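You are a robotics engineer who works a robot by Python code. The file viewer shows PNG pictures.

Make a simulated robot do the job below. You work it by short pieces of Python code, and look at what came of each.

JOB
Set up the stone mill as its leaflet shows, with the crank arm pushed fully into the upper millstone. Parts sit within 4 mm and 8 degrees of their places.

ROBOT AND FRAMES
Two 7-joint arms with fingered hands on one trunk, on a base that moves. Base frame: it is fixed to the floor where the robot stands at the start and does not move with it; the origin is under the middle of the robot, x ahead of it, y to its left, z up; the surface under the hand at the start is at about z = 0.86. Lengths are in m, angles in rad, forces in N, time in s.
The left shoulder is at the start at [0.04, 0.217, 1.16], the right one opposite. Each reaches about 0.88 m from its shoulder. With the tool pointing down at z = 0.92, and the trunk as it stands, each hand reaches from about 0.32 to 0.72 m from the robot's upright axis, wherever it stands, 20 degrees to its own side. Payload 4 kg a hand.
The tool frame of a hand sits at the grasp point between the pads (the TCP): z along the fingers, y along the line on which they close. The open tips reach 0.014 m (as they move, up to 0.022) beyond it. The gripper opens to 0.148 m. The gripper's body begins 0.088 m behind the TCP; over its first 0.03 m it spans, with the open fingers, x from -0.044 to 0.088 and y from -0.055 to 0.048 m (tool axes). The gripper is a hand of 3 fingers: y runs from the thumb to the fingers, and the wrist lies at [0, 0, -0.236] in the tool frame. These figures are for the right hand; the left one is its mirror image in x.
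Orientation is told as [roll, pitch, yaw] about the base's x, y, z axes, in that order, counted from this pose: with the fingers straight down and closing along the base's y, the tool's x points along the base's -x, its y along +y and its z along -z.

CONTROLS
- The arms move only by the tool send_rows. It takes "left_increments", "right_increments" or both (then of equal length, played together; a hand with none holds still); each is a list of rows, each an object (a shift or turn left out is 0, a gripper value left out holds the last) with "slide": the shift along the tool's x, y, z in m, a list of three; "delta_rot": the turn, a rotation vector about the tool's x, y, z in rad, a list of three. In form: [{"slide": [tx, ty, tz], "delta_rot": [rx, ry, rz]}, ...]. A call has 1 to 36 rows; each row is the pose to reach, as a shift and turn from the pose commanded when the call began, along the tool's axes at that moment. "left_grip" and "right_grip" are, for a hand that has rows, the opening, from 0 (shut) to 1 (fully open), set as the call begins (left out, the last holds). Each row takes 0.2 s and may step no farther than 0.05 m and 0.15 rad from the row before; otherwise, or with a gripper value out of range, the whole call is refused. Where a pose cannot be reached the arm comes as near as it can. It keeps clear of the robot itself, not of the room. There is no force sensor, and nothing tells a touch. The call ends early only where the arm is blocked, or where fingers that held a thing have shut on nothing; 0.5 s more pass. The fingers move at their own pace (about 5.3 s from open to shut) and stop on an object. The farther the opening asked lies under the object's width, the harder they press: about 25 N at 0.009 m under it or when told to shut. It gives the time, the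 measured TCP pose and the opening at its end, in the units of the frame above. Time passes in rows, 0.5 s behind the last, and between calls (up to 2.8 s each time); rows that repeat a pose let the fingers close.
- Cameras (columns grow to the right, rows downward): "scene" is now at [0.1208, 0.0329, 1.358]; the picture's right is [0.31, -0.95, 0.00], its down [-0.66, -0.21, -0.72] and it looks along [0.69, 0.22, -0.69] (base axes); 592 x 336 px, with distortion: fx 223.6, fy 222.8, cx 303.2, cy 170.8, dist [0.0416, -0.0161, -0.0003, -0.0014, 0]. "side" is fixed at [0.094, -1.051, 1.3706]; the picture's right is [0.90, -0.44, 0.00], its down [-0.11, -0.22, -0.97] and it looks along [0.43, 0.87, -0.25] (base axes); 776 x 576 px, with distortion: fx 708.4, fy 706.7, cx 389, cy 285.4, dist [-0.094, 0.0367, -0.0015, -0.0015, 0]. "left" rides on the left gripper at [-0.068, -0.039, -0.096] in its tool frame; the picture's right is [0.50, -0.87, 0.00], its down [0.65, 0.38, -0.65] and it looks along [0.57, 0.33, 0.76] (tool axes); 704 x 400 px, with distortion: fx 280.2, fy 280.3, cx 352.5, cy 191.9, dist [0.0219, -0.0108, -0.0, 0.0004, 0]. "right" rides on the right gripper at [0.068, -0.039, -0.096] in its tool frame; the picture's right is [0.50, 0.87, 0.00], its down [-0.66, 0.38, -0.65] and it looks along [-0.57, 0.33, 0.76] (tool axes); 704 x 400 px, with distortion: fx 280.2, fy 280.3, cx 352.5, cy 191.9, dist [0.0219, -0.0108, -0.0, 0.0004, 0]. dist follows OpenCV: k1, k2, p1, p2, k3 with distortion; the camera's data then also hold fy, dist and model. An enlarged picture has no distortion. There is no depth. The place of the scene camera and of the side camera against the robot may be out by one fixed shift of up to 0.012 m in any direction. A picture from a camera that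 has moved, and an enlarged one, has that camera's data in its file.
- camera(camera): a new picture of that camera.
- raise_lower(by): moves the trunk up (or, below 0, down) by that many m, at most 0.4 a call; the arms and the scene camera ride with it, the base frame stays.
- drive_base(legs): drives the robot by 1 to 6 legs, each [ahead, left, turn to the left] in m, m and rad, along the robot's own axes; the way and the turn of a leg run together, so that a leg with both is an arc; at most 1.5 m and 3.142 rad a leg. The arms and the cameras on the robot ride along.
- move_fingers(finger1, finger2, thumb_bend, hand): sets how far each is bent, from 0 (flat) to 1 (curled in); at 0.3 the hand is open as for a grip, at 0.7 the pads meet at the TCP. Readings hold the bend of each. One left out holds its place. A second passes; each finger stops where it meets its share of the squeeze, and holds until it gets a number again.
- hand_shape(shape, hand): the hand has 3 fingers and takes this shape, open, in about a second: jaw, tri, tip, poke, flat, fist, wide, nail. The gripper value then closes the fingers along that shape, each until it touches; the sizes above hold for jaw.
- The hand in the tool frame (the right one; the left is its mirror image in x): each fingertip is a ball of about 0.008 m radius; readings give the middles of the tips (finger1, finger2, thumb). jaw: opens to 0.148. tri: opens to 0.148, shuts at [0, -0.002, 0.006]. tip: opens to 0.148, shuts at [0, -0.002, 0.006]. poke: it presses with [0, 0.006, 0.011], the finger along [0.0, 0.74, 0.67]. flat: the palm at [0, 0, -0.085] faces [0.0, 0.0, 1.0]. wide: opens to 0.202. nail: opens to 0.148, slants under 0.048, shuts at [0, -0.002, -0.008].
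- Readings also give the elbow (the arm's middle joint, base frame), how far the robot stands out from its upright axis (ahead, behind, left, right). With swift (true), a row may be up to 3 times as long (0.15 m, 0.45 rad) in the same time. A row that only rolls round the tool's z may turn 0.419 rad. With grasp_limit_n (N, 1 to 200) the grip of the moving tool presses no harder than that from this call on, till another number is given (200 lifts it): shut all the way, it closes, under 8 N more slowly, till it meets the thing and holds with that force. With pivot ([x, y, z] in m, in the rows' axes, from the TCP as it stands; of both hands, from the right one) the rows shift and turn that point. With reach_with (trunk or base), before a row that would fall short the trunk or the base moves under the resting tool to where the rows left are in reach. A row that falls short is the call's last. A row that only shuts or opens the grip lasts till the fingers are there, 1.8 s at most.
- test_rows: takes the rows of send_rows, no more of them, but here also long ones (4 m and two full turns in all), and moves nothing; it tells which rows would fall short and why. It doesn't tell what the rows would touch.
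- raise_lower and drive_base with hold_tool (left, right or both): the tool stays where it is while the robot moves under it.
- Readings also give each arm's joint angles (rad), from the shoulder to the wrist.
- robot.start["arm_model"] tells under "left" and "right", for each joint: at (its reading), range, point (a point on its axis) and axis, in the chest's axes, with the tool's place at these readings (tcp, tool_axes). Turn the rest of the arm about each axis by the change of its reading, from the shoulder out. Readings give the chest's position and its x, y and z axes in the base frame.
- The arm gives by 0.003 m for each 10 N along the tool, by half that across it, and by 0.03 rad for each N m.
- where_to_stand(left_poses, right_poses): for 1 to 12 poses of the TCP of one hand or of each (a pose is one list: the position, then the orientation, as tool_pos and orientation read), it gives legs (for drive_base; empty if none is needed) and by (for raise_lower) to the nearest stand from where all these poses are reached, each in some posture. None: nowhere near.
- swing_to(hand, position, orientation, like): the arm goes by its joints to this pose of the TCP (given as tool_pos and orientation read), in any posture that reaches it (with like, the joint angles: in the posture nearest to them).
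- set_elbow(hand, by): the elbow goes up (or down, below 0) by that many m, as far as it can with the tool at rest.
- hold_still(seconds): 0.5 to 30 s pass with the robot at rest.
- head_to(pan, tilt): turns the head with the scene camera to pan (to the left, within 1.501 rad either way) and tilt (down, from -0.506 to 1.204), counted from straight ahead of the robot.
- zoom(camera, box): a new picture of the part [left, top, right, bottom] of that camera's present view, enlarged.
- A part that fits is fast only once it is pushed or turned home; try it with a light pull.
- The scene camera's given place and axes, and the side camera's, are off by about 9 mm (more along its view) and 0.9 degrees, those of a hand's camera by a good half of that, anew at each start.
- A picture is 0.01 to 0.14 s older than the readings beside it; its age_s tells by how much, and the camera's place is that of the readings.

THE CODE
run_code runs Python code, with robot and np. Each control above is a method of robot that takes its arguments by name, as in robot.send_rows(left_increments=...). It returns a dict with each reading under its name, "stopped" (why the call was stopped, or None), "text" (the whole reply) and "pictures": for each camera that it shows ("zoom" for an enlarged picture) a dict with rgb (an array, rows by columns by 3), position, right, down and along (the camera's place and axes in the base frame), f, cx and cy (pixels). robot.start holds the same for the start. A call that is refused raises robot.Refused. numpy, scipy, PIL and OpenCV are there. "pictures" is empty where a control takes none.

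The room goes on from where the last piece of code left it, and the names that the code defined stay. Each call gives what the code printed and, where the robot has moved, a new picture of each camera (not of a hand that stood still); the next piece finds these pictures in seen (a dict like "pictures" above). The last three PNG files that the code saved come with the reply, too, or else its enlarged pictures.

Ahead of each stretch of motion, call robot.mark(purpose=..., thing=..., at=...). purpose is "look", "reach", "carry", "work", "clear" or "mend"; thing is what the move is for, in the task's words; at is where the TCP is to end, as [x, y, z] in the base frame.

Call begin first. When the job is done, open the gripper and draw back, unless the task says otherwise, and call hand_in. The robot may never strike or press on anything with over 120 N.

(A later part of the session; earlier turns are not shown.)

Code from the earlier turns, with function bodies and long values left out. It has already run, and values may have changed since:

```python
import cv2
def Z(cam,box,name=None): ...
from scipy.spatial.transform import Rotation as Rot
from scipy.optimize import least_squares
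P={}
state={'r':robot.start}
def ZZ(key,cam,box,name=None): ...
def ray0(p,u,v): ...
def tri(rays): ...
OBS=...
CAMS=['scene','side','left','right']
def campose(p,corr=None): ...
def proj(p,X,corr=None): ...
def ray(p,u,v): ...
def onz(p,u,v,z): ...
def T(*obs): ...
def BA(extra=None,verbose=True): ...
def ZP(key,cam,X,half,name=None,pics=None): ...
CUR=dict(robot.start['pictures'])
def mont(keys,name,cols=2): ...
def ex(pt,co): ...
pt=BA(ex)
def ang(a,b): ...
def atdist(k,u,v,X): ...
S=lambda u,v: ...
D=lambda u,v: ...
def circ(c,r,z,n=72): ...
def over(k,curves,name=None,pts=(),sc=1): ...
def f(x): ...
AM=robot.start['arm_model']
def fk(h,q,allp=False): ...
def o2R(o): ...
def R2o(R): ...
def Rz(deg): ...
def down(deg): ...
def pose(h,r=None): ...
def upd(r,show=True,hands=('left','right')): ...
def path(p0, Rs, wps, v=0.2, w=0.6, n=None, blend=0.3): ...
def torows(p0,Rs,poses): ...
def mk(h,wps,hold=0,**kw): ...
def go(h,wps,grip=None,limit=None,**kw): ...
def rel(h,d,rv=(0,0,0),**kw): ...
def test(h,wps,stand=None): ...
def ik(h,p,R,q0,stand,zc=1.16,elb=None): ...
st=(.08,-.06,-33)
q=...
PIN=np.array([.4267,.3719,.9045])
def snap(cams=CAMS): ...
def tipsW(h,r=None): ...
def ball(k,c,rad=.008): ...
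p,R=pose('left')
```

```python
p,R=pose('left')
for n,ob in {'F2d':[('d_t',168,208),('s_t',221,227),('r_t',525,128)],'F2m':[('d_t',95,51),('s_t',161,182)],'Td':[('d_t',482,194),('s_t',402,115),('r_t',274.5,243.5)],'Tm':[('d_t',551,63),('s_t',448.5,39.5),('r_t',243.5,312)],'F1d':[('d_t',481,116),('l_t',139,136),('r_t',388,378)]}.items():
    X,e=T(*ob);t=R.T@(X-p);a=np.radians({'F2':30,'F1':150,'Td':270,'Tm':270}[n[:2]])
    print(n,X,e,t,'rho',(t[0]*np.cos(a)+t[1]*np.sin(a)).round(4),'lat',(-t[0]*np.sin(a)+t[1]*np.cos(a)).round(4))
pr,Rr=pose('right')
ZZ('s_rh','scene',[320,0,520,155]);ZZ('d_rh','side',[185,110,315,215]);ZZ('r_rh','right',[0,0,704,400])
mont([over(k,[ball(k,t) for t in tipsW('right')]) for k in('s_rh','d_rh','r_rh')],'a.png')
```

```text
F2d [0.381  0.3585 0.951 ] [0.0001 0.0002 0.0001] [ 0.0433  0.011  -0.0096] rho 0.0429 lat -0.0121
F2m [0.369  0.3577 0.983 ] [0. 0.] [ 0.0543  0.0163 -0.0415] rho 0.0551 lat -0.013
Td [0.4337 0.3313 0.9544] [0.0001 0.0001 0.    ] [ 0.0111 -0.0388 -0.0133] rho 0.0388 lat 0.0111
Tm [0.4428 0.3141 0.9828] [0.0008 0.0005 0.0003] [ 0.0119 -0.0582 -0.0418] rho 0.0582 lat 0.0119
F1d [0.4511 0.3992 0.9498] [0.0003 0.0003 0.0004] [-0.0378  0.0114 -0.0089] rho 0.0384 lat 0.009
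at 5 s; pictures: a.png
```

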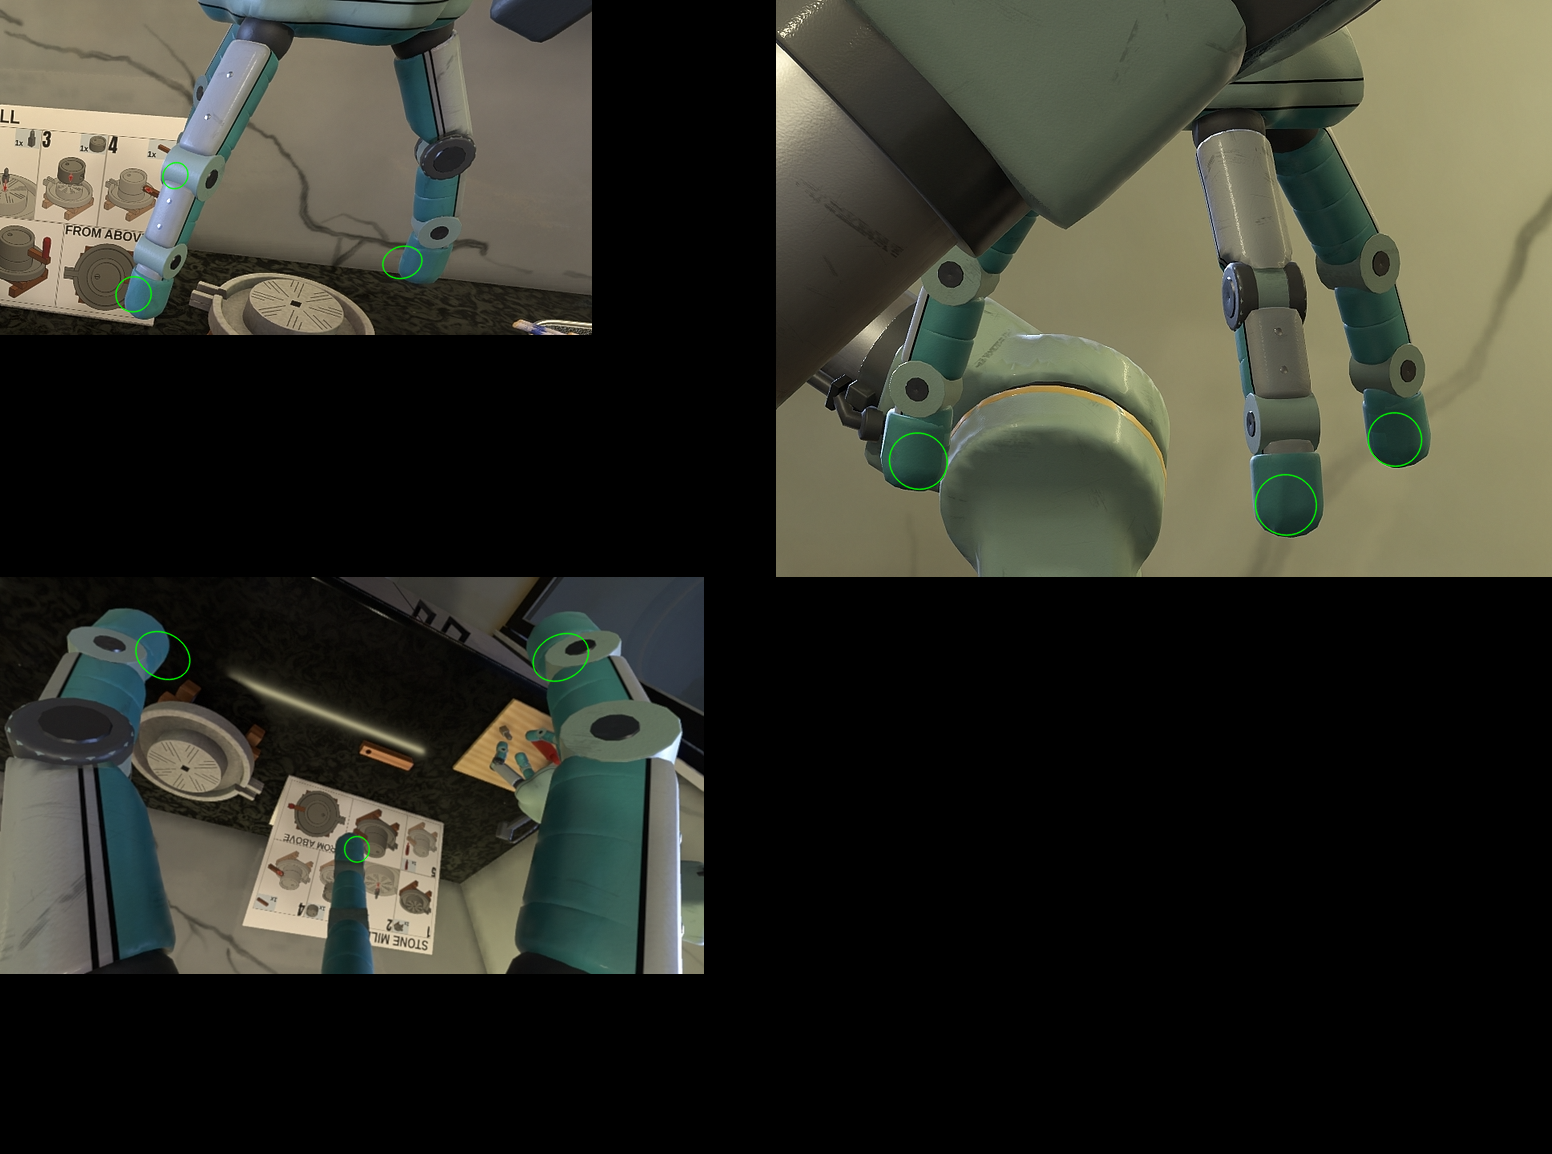

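```python
pl,Rl=pose('left');pr,Rr=pose('right')
OBS.update({'F2d':[('d_t',168,208),('s_t',221,227),('r_t',525,128)],'F2m':[('d_t',95,51),('s_t',161,182)],'Td':[('d_t',482,194),('s_t',402,115),('r_t',274.5,243.5)],'F1d':[('d_t',481,116),('l_t',139,136),('r_t',388,378),('l_pin1',129,240)],
'rF1d':[('s_rh',176,263),('d_rh',141,390),('r_rh',580,70)],'rF1m':[('s_rh',212,179),('d_rh',174,274),('r_rh',615,151)],
'rTd':[('s_rh',440,232),('d_rh',475,424),('r_rh',109,67)],'rTm':[('s_rh',450,157),('d_rh',454,298),('r_rh',75,145)]})
OBS['pin']+=[('l_pin1',353.5,222)];OBS['Bnr']+=[('l_pin1',461,325)];OBS['P3']+=[('l_pin1',348,141)];OBS['P2']+=[('l_pin1',394,170)]
def lat(t,a): a=np.radians(a);return -t[0]*np.sin(a)+t[1]*np.cos(a)
def ex2(pt,co):
    L=lambda n:Rl.T@(pt[n]-pl);Q=lambda n:Rr.T@(pt[n]-pr)
    w=(lat(L('Td'),270)-lat(L('F2d'),30)+lat(L('F1d'),150))/3
    out=[(lat(L('Td'),270)-w)/.0006,(-lat(L('F2d'),30)-w)/.0006,(lat(L('F1d'),150)-w)/.0006,(L('F1d')[0]+L('F2d')[0])/.0012]
    out+=[(lat(Q('rTd'),270)-w)/.0007,(-lat(Q('rF1d'),30)-w)/.0007]
    t=L('Td')*[-1,1,1];out+=list((proj(P['l_t'],pl+Rl@t,co)-[599,172])/8)
    out+=[(proj(P['d_rh'],tw,co)[1]-v)/3 for tw,v in zip(RT,(461,439,505))]
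    return ex(pt,co)+out
RT=tipsW('right')
pt=BA(ex2)
for n in('F2d','F1d','Td'):print(n,Rl.T@(pt[n]-pl))
for n in('rF1d','rTd','rF1m','rTm'):print(n,Rr.T@(pt[n]-pr))
mont([over(k,[ball(k,t) for t in tipsW('left')],pts=[pt['pin']]) for k in('l_t','d_t','s_t','r_t')],'a.png')
```

```text
cost 20.446454811781347
scene [-0.0069 -0.0013  0.0066 -0.0069 -0.0004 -0.0086]
side [-0.008   0.0006  0.0051 -0.0103  0.     -0.0102]
left [-0.0027 -0.001   0.0022 -0.0004 -0.0006  0.001 ]
right [ 0.0029  0.0036  0.0062 -0.003   0.0024 -0.0017]
A1 [0.5924 0.1617 0.879 ] [(-0.6, -1.0), (-0.0, 1.6), (-0.3, -0.7)]
A2 [0.6116 0.1638 0.8794] [(-0.2, 0.2), (0.5, -1.3), (-0.1, -0.1)]
A3 [0.5805 0.2744 0.879 ] [(0.4, -0.7), (-0.5, 0.6), (0.4, -0.3)]
A4 [0.5995 0.2762 0.8795] [(-1.5, -0.0), (-2.5, -1.1), (-1.7, -0.2)]
A1b [0.5921 0.1617 0.8597] [(0.1, -0.0), (-0.1, 1.0), (0.1, 0.1)]
Ah [0.6002 0.1771 0.8793] [(0.1, -0.2), (-0.4, 0.7), (0.1, -0.0)]
Mh [ 0.7407 -0.115   0.9596] [(-0.2, -0.3), (0.1, -0.1), (-0.1, -0.3)]
LTL [0.8613 0.4996 1.125 ] [(0.2, -0.3), (0.1, 0.1), (0.3, -0.1)]
LTR [0.9064 0.0815 1.125 ] [(-0.0, 0.2), (-0.0, 0.1)]
LBL [0.7119 0.4822 0.8648] [(0.1, 0.3), (-0.1, 0.0), (-0.1, 0.4)]
Bnr [0.3765 0.3478 0.8663] [(-1.4, -0.1), (1.1, 0.8), (0.7, 0.4), (1.3, 1.6), (0.8, -0.4)]
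Bfr [0.5544 0.368  0.8664] [(-0.3, 0.1), (0.1, 2.6), (-0.1, 0.4)]
Bnl [0.3439 0.6442 0.8664] [(0.4, 1.0), (1.3, 0.7), (-0.5, 0.6)]
pin [0.4286 0.3754 0.9048] [(1.0, -0.3), (0.2, -1.5), (0.1, -0.6), (-0.1, -1.0), (-0.6, 0.4)]
han [0.4076 0.4424 0.9528] [(-0.8, 0.0), (0.1, 0.1), (0.2, -0.6)]
feed [0.4599 0.5907 0.9337] [(0.4, 0.1), (-1.1, -0.3), (-0.2, 0.2)]
sp1 [0.5785 0.5646 0.8596] [(0.4, 0.2), (-0.0, -0.5), (0.3, 0.2)]
sp2 [0.7074 0.0238 0.8596] [(0.0, 0.5), (-0.0, 0.4)]
H1 [ 0.7361 -0.1074  0.9598] [(-0.0, -0.3), (0.9, -0.9), (0.2, -0.4)]
H2 [ 0.7329 -0.1196  0.9599] [(-0.3, 0.2), (1.2, -1.7), (-0.1, -0.3)]
H3 [ 0.7452 -0.1226  0.9597] [(-0.3, -0.0), (-0.5, 0.5), (-0.3, 0.1)]
H4 [ 0.7484 -0.1104  0.9595] [(0.4, 0.0), (-0.4, 0.7), (0.2, 0.2)]
S1 [0.3783 0.5619 0.9221] [(0.0, -0.0), (-0.2, 0.1)]
S2 [0.3874 0.5431 0.9223] [(0.1, -0.2), (-0.9, 0.6)]
S3 [0.3877 0.5438 0.9016] [(-0.0, 0.1), (0.5, -0.3)]
S4 [0.3784 0.5631 0.9014] [(-0.0, 0.1), (0.3, -0.2)]
P1 [0.421  0.3747 0.8868] [(-0.2, 0.5), (0.9, -2.0), (-0.2, 0.1)]
P2 [0.4301 0.3675 0.8869] [(0.4, -0.6), (0.8, -0.6), (-2.6, -0.7), (-0.8, 0.8)]
P3 [0.4364 0.3765 0.8872] [(-0.7, -2.6), (-0.9, -0.4), (-0.2, 0.1)]
P1b [0.4211 0.3746 0.8674] [(0.9, 0.6), (2.5, 1.6), (1.2, 0.7)]
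P2b [0.43   0.3679 0.8674] [(0.3, -0.2), (0.8, 1.4), (0.5, -0.0)]
G1 [ 0.6858 -0.1026  0.9597] [(-0.6, -0.1), (-0.2, 0.8), (-0.4, -0.1)]
G2 [ 0.7284 -0.1696  0.9598] [(-0.1, 0.4), (0.6, -0.2), (0.0, 0.1)]
G3 [ 0.7955 -0.1273  0.9597] [(-0.1, 0.4), (-0.9, -0.0), (-0.3, 0.5)]
G4 [ 0.7529 -0.0603  0.9597] [(0.4, -0.0), (-0.9, 0.4), (0.1, 0.3)]
F2d [0.383  0.3616 0.9515] [(0.9, -1.3), (-0.3, 0.5), (-0.1, 0.2)]
F2m [0.371  0.3608 0.9834] [(0.7, -0.6), (-0.0, 0.1)]
Td [0.4351 0.3341 0.9554] [(-0.9, -1.6), (0.9, -0.4), (0.6, -0.7)]
F1d [0.4523 0.4017 0.9507] [(-2.5, -0.5), (0.4, 0.1), (2.0, 0.8), (0.1, -0.7)]
rF1d [0.3103 0.0446 1.2442] [(-0.8, -0.8), (-0.3, 0.9), (-0.2, -0.1)]
rF1m [0.32   0.0382 1.2767] [(-0.4, -0.9), (0.2, 0.3), (-0.1, -0.4)]
rTd [ 0.3737 -0.0666  1.2449] [(0.6, 0.0), (0.5, -0.6), (0.4, -0.1)]
rTm [ 0.3724 -0.0541  1.2766] [(0.8, 1.7), (-1.3, -0.9), (0.1, 0.7)]
F2d [ 0.0399  0.0127 -0.0101]
F1d [-0.0401  0.013  -0.0098]
Td [ 0.0085 -0.0371 -0.0143]
rF1d [ 0.072   0.0307 -0.0151]
rTd [ 0.0087 -0.0806 -0.0155]
rF1m [ 0.0624  0.0242 -0.0476]
rTm [ 0.01   -0.0682 -0.0472]
at 5 s; pictures: a.png
```

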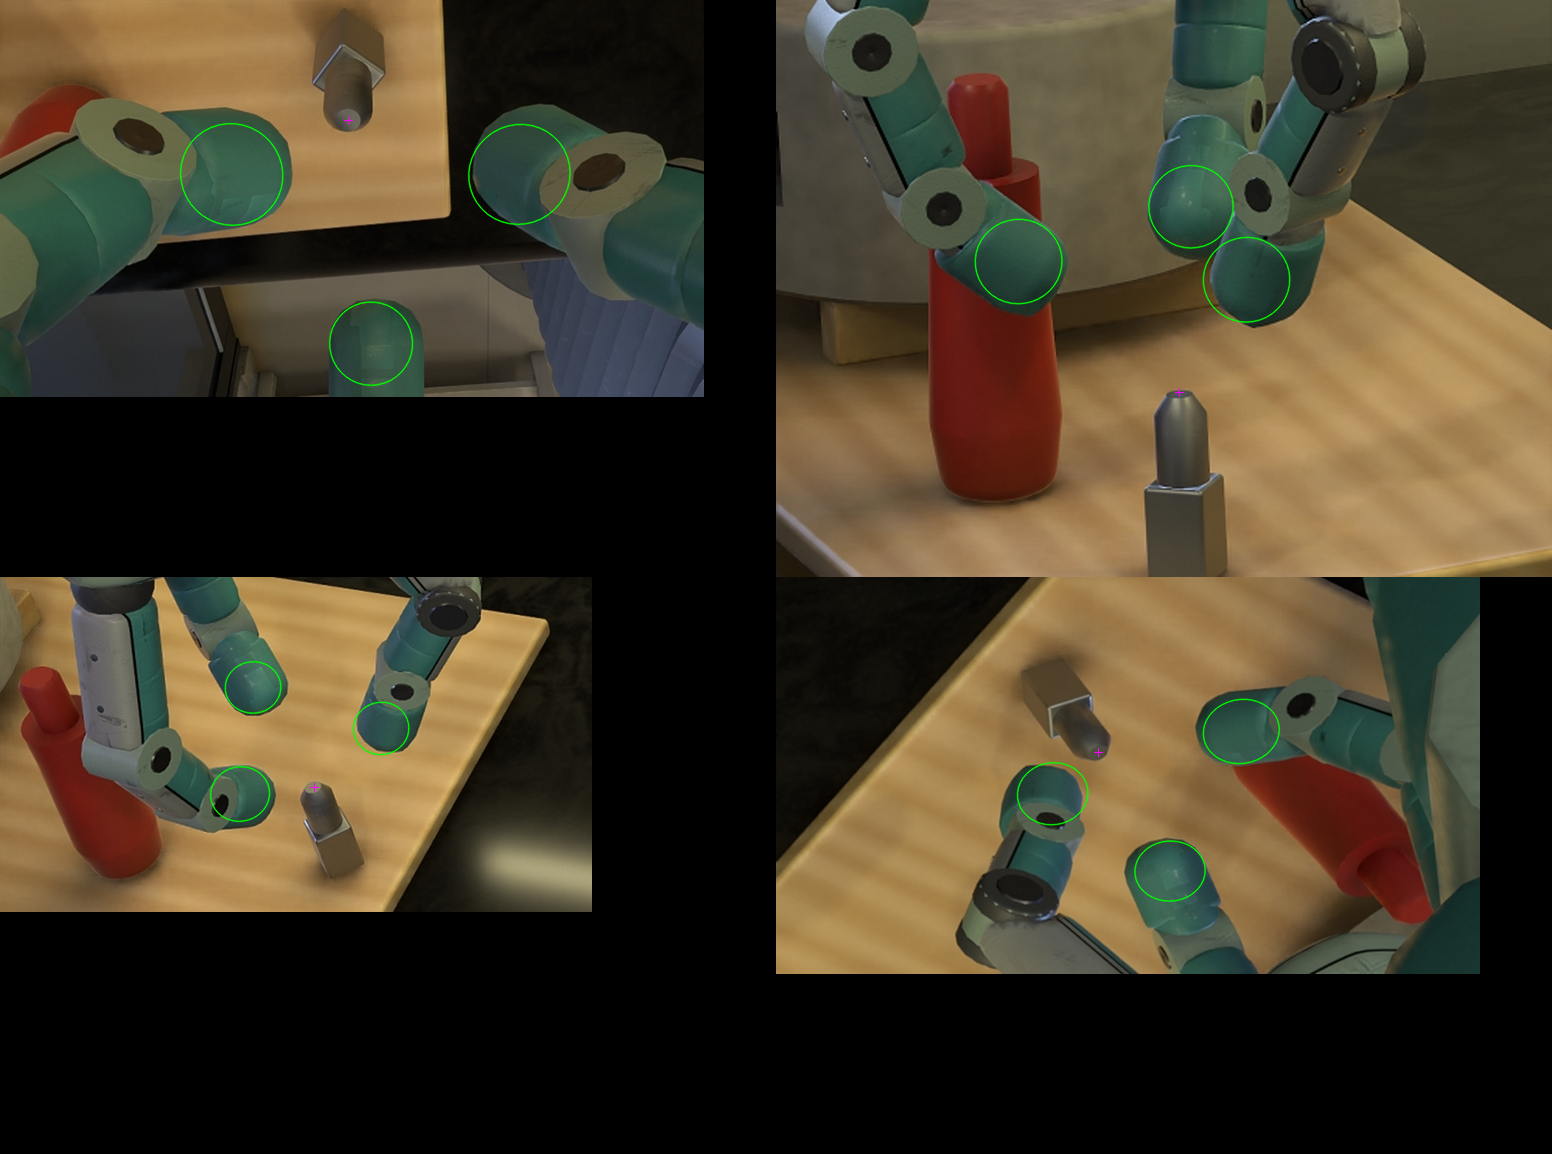

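```python
PIN=pt['pin'].copy()
robot.mark(purpose='reach',thing='pivot pin',at=[PIN[0],PIN[1],0.902])
r=go('left',[([PIN[0],PIN[1],0.925],down(30)),([PIN[0],PIN[1],0.902],down(30))],grip=0.135,v=0.06)
snap()
p,R=pose('left')
ZP('l_t2','left',p-[0,0,.012],60);ZP('d_t2','side',p-[0,0,.012],20);ZP('s_t2','scene',p-[0,0,.012],14);ZP('r_t2','right',p-[0,0,.012],20)
mont([over(k,[ball(k,t) for t in tipsW('left')],pts=[pt['pin']]) for k in('l_t2','d_t2','s_t2','r_t2')],'a.png')
```

```text
t 6.7 stopped: None
left [0.4306, 0.3755, 0.9036] [0.001, 0.0, 0.523] w 0.0195 tips [[-0.0156, 0.0089, 0.0049], [0.0161, 0.0092, 0.0061], [-0.0005, -0.0175, 0.0059]] q [-0.829, 2.222, 0.419, 1.95, -1.621, 1.122, -0.656] elbow [0.2277, 0.5006, 1.2955]
at 7 s; pictures: scene, left, side, a.png
```

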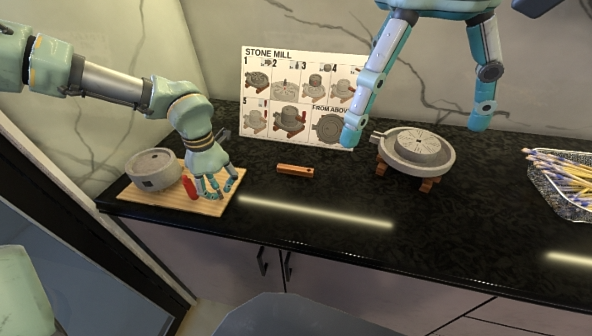

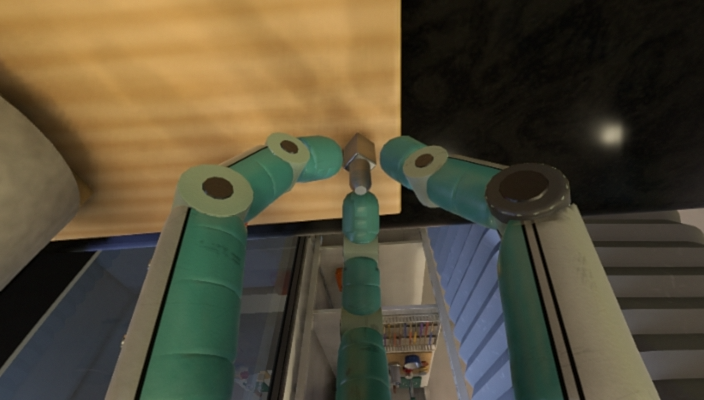

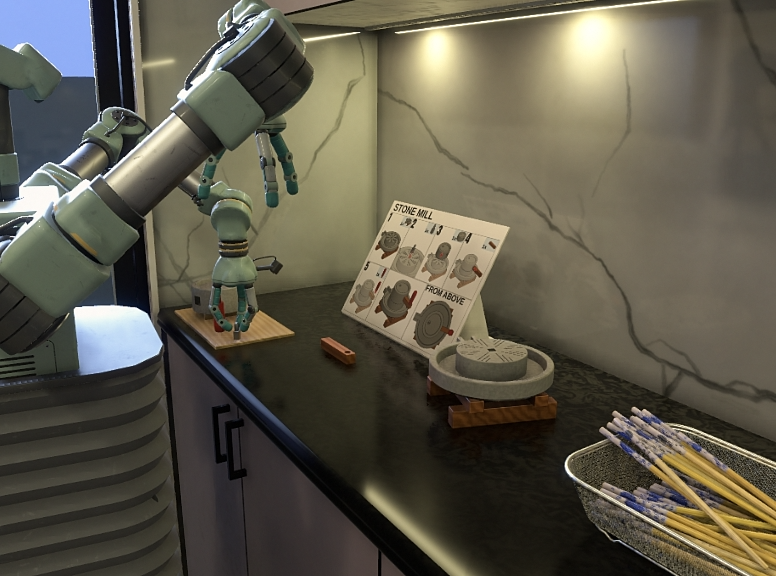

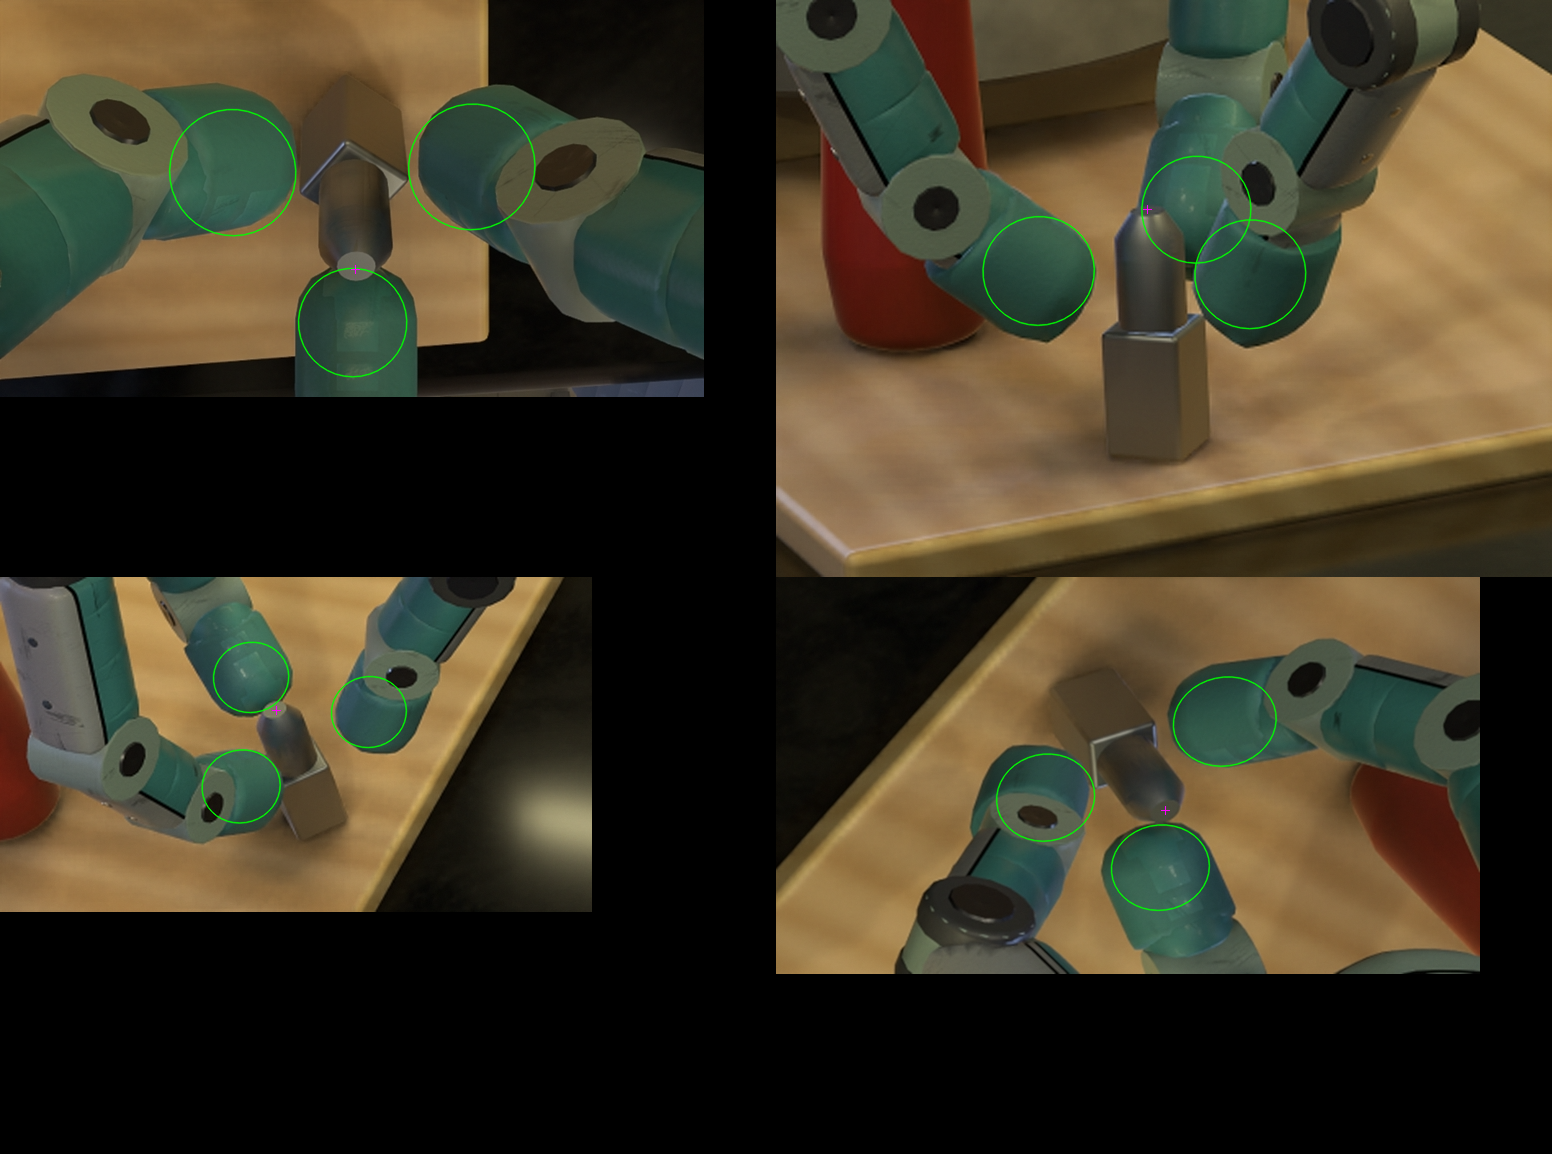

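```python
p,R=pose('left')
for n,ob in {'F2d':[('d_t2',160,208),('s_t2',212,231),('r_t2',530,102)],'Td':[('d_t2',482,184),('s_t2',401,100),('r_t2',261,239)]}.items():
    X,e=T(*ob);t=R.T@(X-p);a={'F2':30,'Td':270}[n[:2]]
    print(n,X,e,t,'lat',lat(t,a).round(4))
X=onz('l_t2',356.5,266,.9048);print(X,X-p,R.T@(X-p))
print(T(('d_t2',372,211),('s_t2',275,133),('r_t2',387,233)))
print(onz('l_t2',348,142,.8872)-pt['P3'],onz('l_t2',486,338,.8663)-pt['Bnr'])
print(CUR['left']['position'],p+R@[-.068,-.039,-.096])
print(state['r']['text'])
```

```text
F2d [0.3959 0.3673 0.9117] [0.0001 0.     0.0001] [ 0.0341  0.0102 -0.0081] lat -0.0082
Td [0.4381 0.3465 0.9159] [0.0001 0.0001 0.0001] [ 0.008  -0.0289 -0.0123] lat 0.008
[0.4292 0.3752 0.9048] [-0.0014 -0.0003  0.0012] [ 0.0014  0.0004 -0.0012]
(array([0.4289, 0.3757, 0.9043]), array([0.0001, 0.0001, 0.0002]))
[ 0.0003 -0.0004 -0.    ] [0.0009 0.0002 0.    ]
[0.5082 0.3755 0.9986] [0.509  0.3756 0.9996]
time: 6.7
left_tool_pos: [0.4306, 0.3755, 0.9036]
left_orientation: [0.001, 0.0, 0.523]
left_width: 0.0195
left_shape: jaw
left_bend: [0.64, 0.64, 0.65]
left_fingertips: [[-0.0156, 0.0089, 0.0049], [0.0161, 0.0092, 0.0061], [-0.0005, -0.0175, 0.0059]]
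left_joint angles: [-0.829, 2.222, 0.419, 1.95, -1.621, 1.122, -0.656]
left_elbow: [0.2277, 0.5006, 1.2955]
right_tool_pos: [0.3823, 0.0139, 1.2291]
right_orientation: [-0.004, 0.001, 0.001]
right_width: 0.1478
right_shape: jaw
right_bend: [0.3, 0.3, 0.3]
right_fingertips: [[0.0711, 0.0414, 0.0057], [-0.0712, 0.0405, 0.0061], [0.0002, -0.0822, 0.0063]]
right_joint angles: [2.283, 0.182, -1.531, 1.527, -1.632, 2.175, 2.234]
right_elbow: [0.3157, -0.254, 1.3996]
left joints allow a turn about the tool's z of: [2.269, -3.665]
trunk travel left (down, up): [-0.331, 0.175]
robot x, y, heading: [-0.0, 0.0028, 0.001]
stands out: [0.539, 0.276, 0.583, 0.31]
chest position: [0.0039, 0.0023, 1.1592]
chest axes: [[1.0, 0.0, -0.004], [0.0, 1.0, -0.0016], [0.004, 0.0016, 1.0]]
head pan, tilt: [0.312, 0.757]
at 7 s; pictures: none, as the robot has not moved
```

```python
def grip(h,g,limit=None,n=1):
    a={h+'_increments':[{'slide':[0,0,0]}]*n,h+'_grip':g}
    if limit is not None:a['grasp_limit_n']=limit
    return upd(robot.send_rows(**a),hands=(h,))
rel('left',[-.0015,0,-.001],n=1)
r=grip('left',0,limit=7.5)
print(r['text'].split('\n')[0], r['left_bend'])
snap()
p,R=pose('left')
ZP('l_t3','left',p-[0,0,.012],60);ZP('d_t3','side',p-[0,0,.012],20);ZP('s_t3','scene',p-[0,0,.012],14);ZP('r_t3','right',p-[0,0,.012],20)
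mont([over(k,[],pts=[pt[n] for n in('pin','P1b','P2b','P1','P2')]) for k in('l_t3','d_t3','s_t3','r_t3')],'a.png')
```

```text
t 7.4 stopped: None
left [0.4279, 0.3759, 0.9024] [0.001, 0.0, 0.523] w 0.0195 tips [[-0.0156, 0.0089, 0.0049], [0.0161, 0.0092, 0.0061], [-0.0005, -0.0175, 0.0059]] q [-0.827, 2.217, 0.415, 1.957, -1.628, 1.119, -0.649] elbow [0.2298, 0.4999, 1.2947]
t 8.7 stopped: None
left [0.4278, 0.3758, 0.9022] [0.001, 0.0, 0.523] w 0.0053 tips [[-0.0102, 0.0052, 0.0063], [0.0087, 0.0062, 0.0059], [0.0005, -0.0091, 0.0053]] q [-0.827, 2.218, 0.415, 1.958, -1.628, 1.119, -0.649] elbow [0.2298, 0.4999, 1.2947]
time: 8.7 [0.69, 0.69, 0.69]
at 9 s; pictures: scene, left, side, a.png
```

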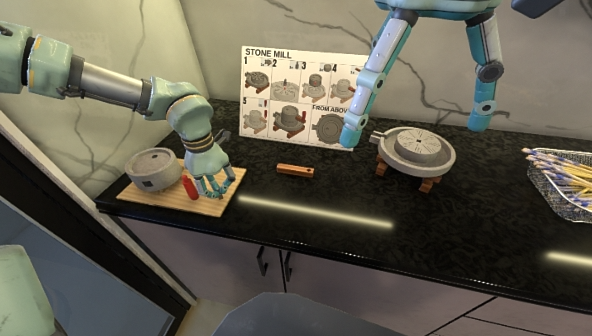

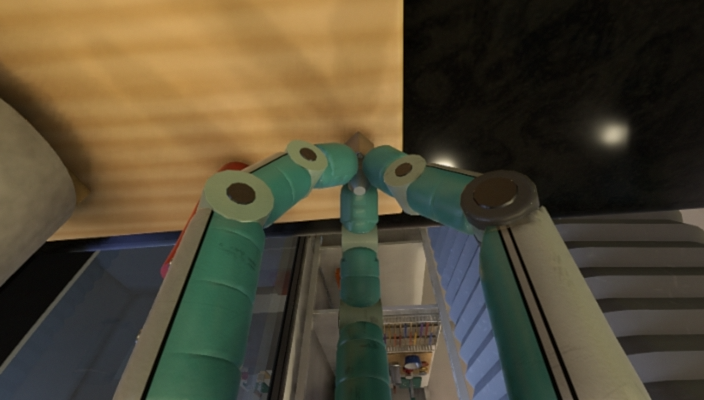

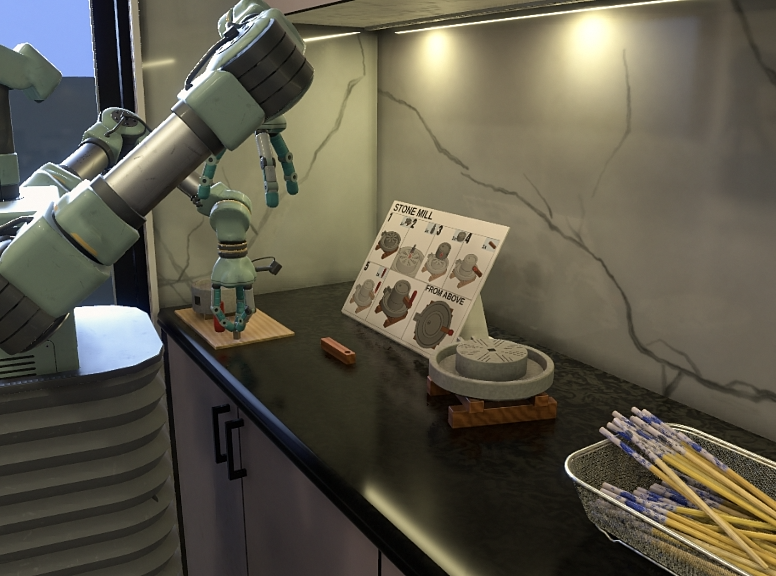

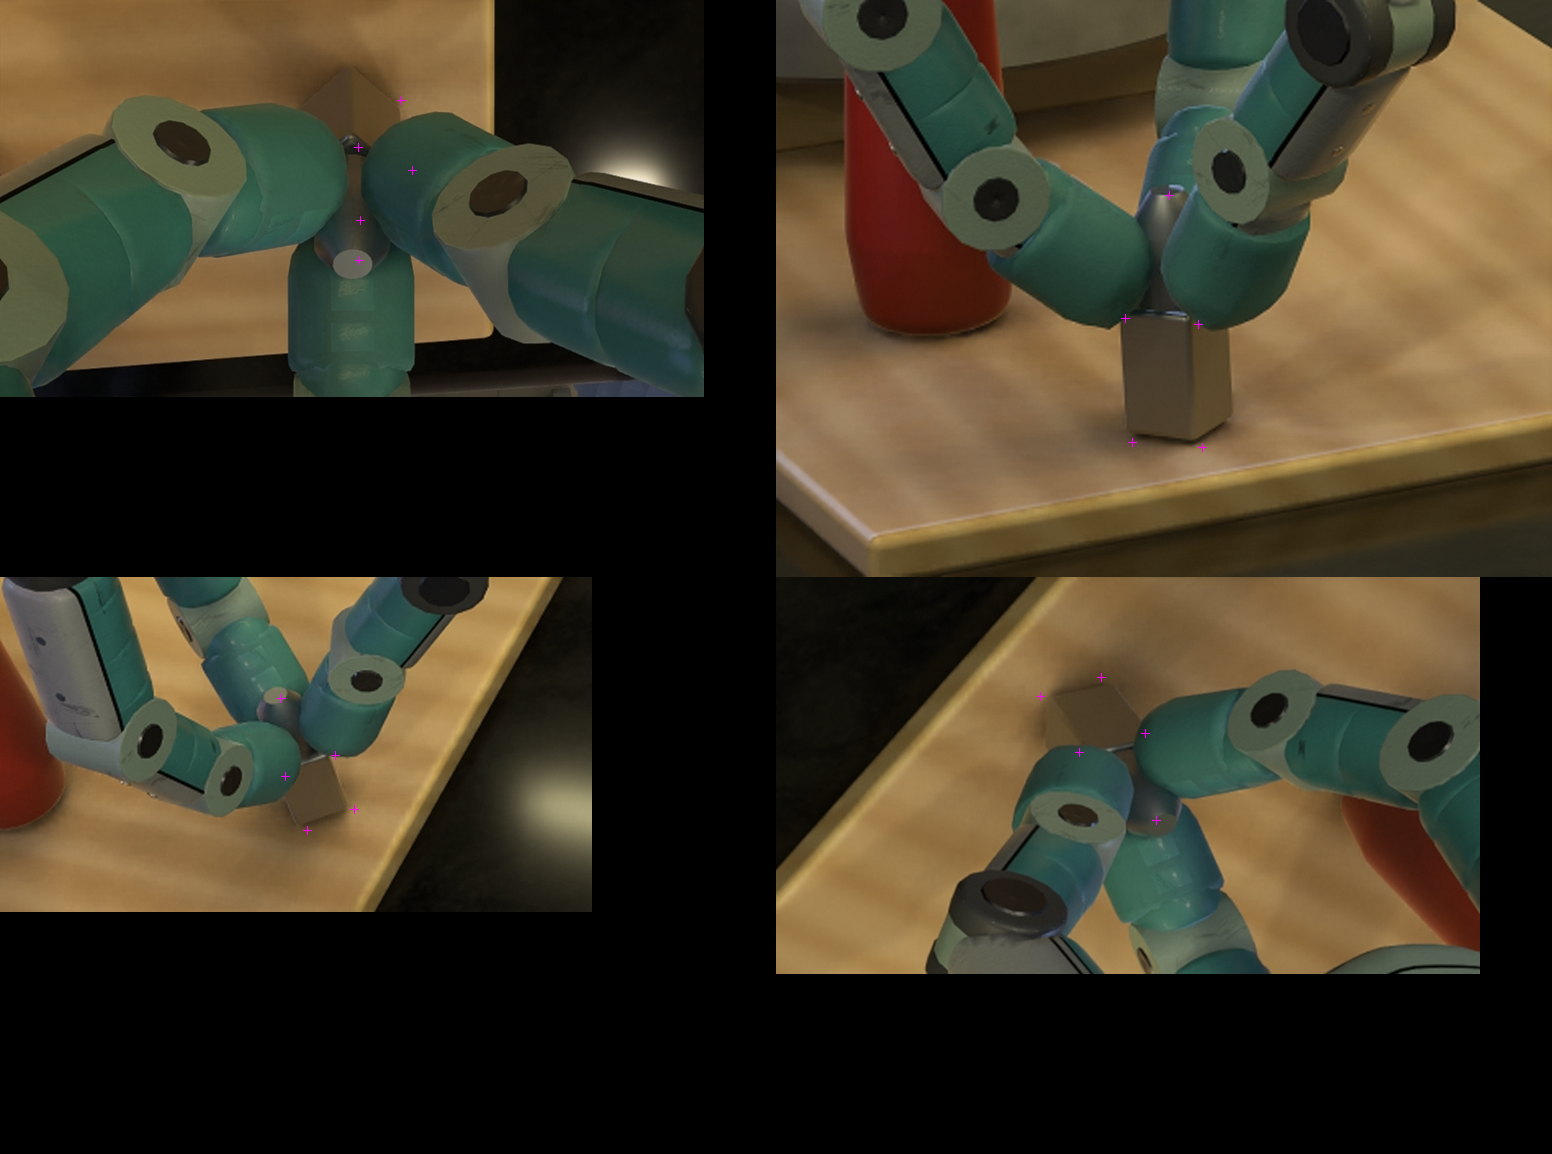

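```python
MH=(pt['G1']+pt['G2']+pt['G3']+pt['G4'])/4;print(MH)
robot.mark(purpose='carry',thing='pivot pin',at=[MH[0],MH[1],0.976])
p,R=pose('left')
go('left',[(p+[0,0,.06],R),(p+[0.03,0,.135],R)],v=0.15)
r=upd(robot.drive_base(legs=[[0.088,-0.01,-0.733]]))
print(r['text'])
snap()
```

```text
[ 0.7406 -0.115   0.9597]
t 10.8 stopped: None
left [0.4587, 0.3785, 1.0353] [0.001, 0.0, 0.523] w 0.0057 tips [[-0.0093, 0.0053, 0.0053], [0.0087, 0.0062, 0.0059], [0.0005, -0.0091, 0.0053]] q [-0.59, 2.318, 0.435, 1.778, -1.417, 1.422, -0.974] elbow [0.2087, 0.4747, 1.358]
t 13.7 stopped: None
left [0.6705, -0.0706, 1.0342] [0.002, -0.002, -0.218] w 0.0057 tips [[-0.0093, 0.0053, 0.0053], [0.0087, 0.0062, 0.0059], [0.0005, -0.0091, 0.0053]] q [-0.59, 2.318, 0.436, 1.778, -1.417, 1.422, -0.974] elbow [0.5485, 0.1713, 1.3549]
right [0.3699, -0.2896, 1.2282] [0.0, 0.003, -0.741] w 0.1478 tips [[0.0711, 0.0414, 0.0057], [-0.0712, 0.0405, 0.0061], [0.0002, -0.0822, 0.0063]] q [2.283, 0.182, -1.532, 1.525, -1.632, 2.175, 2.234] elbow [0.1386, -0.4408, 1.3997]
time: 13.7
left_tool_pos: [0.6705, -0.0706, 1.0342]
left_orientation: [0.002, -0.002, -0.218]
left_width: 0.0057
left_shape: jaw
left_bend: [0.69, 0.69, 0.69]
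left_fingertips: [[-0.0093, 0.0053, 0.0053], [0.0087, 0.0062, 0.0059], [0.0005, -0.0091, 0.0053]]
left_joint angles: [-0.59, 2.318, 0.436, 1.778, -1.417, 1.422, -0.974]
left_elbow: [0.5485, 0.1713, 1.3549]
right_tool_pos: [0.3699, -0.2896, 1.2282]
right_orientation: [0.0, 0.003, -0.741]
right_width: 0.1478
right_shape: jaw
right_bend: [0.3, 0.3, 0.3]
right_fingertips: [[0.0711, 0.0414, 0.0057], [-0.0712, 0.0405, 0.0061], [0.0002, -0.0822, 0.0063]]
right_joint angles: [2.283, 0.182, -1.532, 1.525, -1.632, 2.175, 2.234]
right_elbow: [0.1386, -0.4408, 1.3997]
trunk travel left (down, up): [-0.33, 0.175]
robot x, y, heading: [0.0752, -0.04, -0.741]
stands out: [0.567, 0.276, 0.558, 0.31]
chest position: [0.0813, -0.0434, 1.1587]
chest axes: [[0.7389, -0.6738, -0.0044], [0.6738, 0.7389, -0.0014], [0.0042, -0.002, 1.0]]
head pan, tilt: [0.312, 0.757]
at 14 s; pictures: scene, right, left, side
```

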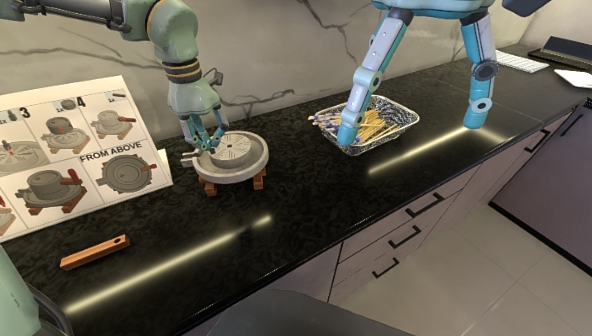

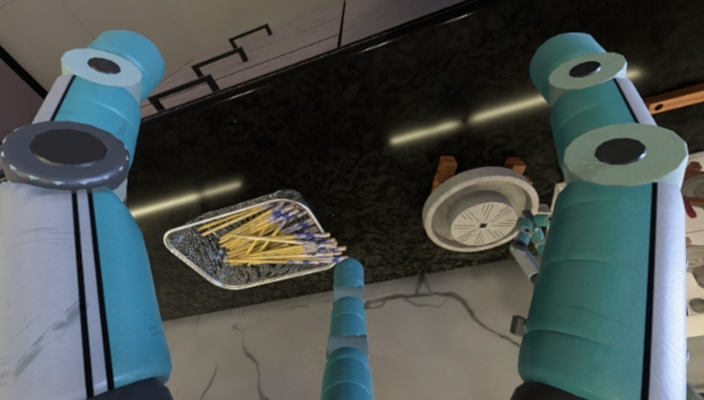

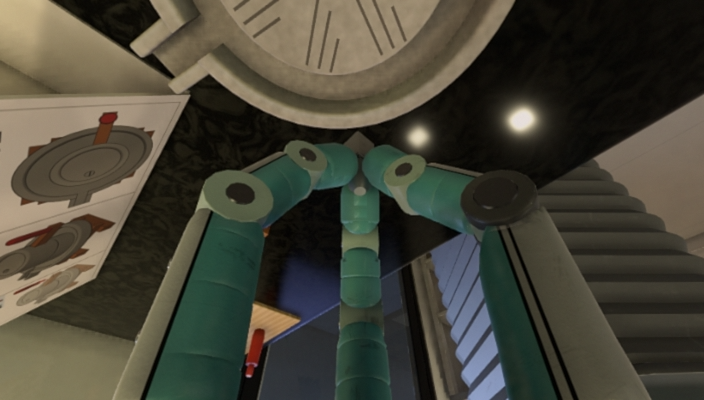

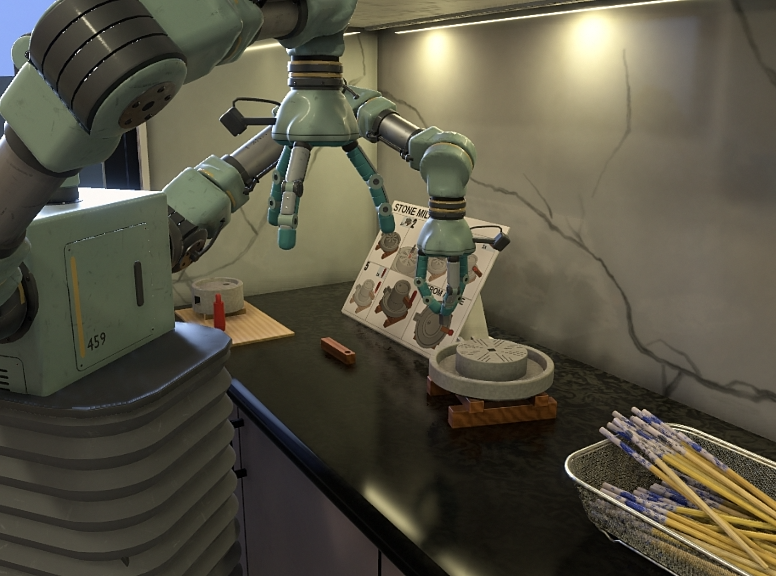

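```python
YAW=-12.7
def rect(p,c,half=0.058,s=0.0002,yaw=0):
    g=np.arange(-half,half+s/2,s);uu,vv=np.meshgrid(g,g)
    X=c+np.stack([uu.ravel(),-vv.ravel(),0*uu.ravel()],1)@Rz(yaw).T
    m=proj(p,X).reshape(*uu.shape,2).astype(np.float32)
    return cv2.remap(p['rgb'],m[...,0],m[...,1],cv2.INTER_CUBIC)
TM=rect(P['r_mh'],MH)
def ridge(im):
    g=cv2.GaussianBlur(im.astype(np.float32).mean(2),(0,0),1.5);b=cv2.medianBlur(g.astype(np.uint8),31).astype(np.float32)
    return np.clip((b-g)/(b+10)-0.05,0,.35)
def reg(k,apply=True):
    # shift the picture's camera so that the grooves fall on their measured places
    p=P[k];tot=np.zeros(3)
    a=ridge(TM);n=a.shape[0];yy,xx=np.mgrid[:n,:n];rr=np.hypot(xx-n//2,yy-n//2)*.0002;a=a*((rr<.054)&(rr>.012))
    b=ridge(rect(p,MH,0.058+0.008))
    c=cv2.matchTemplate(b,a.astype(np.float32),cv2.TM_CCORR);j,i=np.unravel_index(c.argmax(),c.shape)
    i=np.clip(i,1,79);j=np.clip(j,1,79)
    di=.5*(c[j,i-1]-c[j,i+1])/(c[j,i-1]-2*c[j,i]+c[j,i+1]);dj=.5*(c[j-1,i]-c[j+1,i])/(c[j-1,i]-2*c[j,i]+c[j+1,i])
    d=np.array([(i+di-40)*.0002,-(j+dj-40)*.0002,0])
    if apply:p['position']=p['position']-d
    return d,float(c.max()/(a*a).sum())
ZP('s_m4','scene',MH,16);ZP('d_m4','side',MH,28);ZP('r_m4','right',MH,28);ZZ('l_m4','left',[200,0,480,158])
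for k in('s_m4','d_m4','r_m4','l_m4'):print(k,reg(k,False))
p,R=pose('left');c=p-[0,0,.018]
ZP('l_t4','left',c,40);ZP('d_t4','side',c,20);ZP('s_t4','scene',c,12);ZP('r_t4','right',c,18)
mont(['l_t4','d_t4','s_t4','r_t4'],'a.png')
mont([rect(P[k],MH) for k in('s_m4','d_m4','r_m4','l_m4')],'b.png')
```

```text
s_m4 (array([0.0047, 0.0015, 0.    ]), 0.8668802380561829)
d_m4 (array([-0.0001,  0.0002,  0.    ]), 1.1436355113983154)
r_m4 (array([0.0017, 0.0018, 0.    ]), 0.9891600608825684)
l_m4 (array([-0.0009,  0.0012,  0.    ]), 0.24199271202087402)
at 14 s; pictures: a.png, b.png
```

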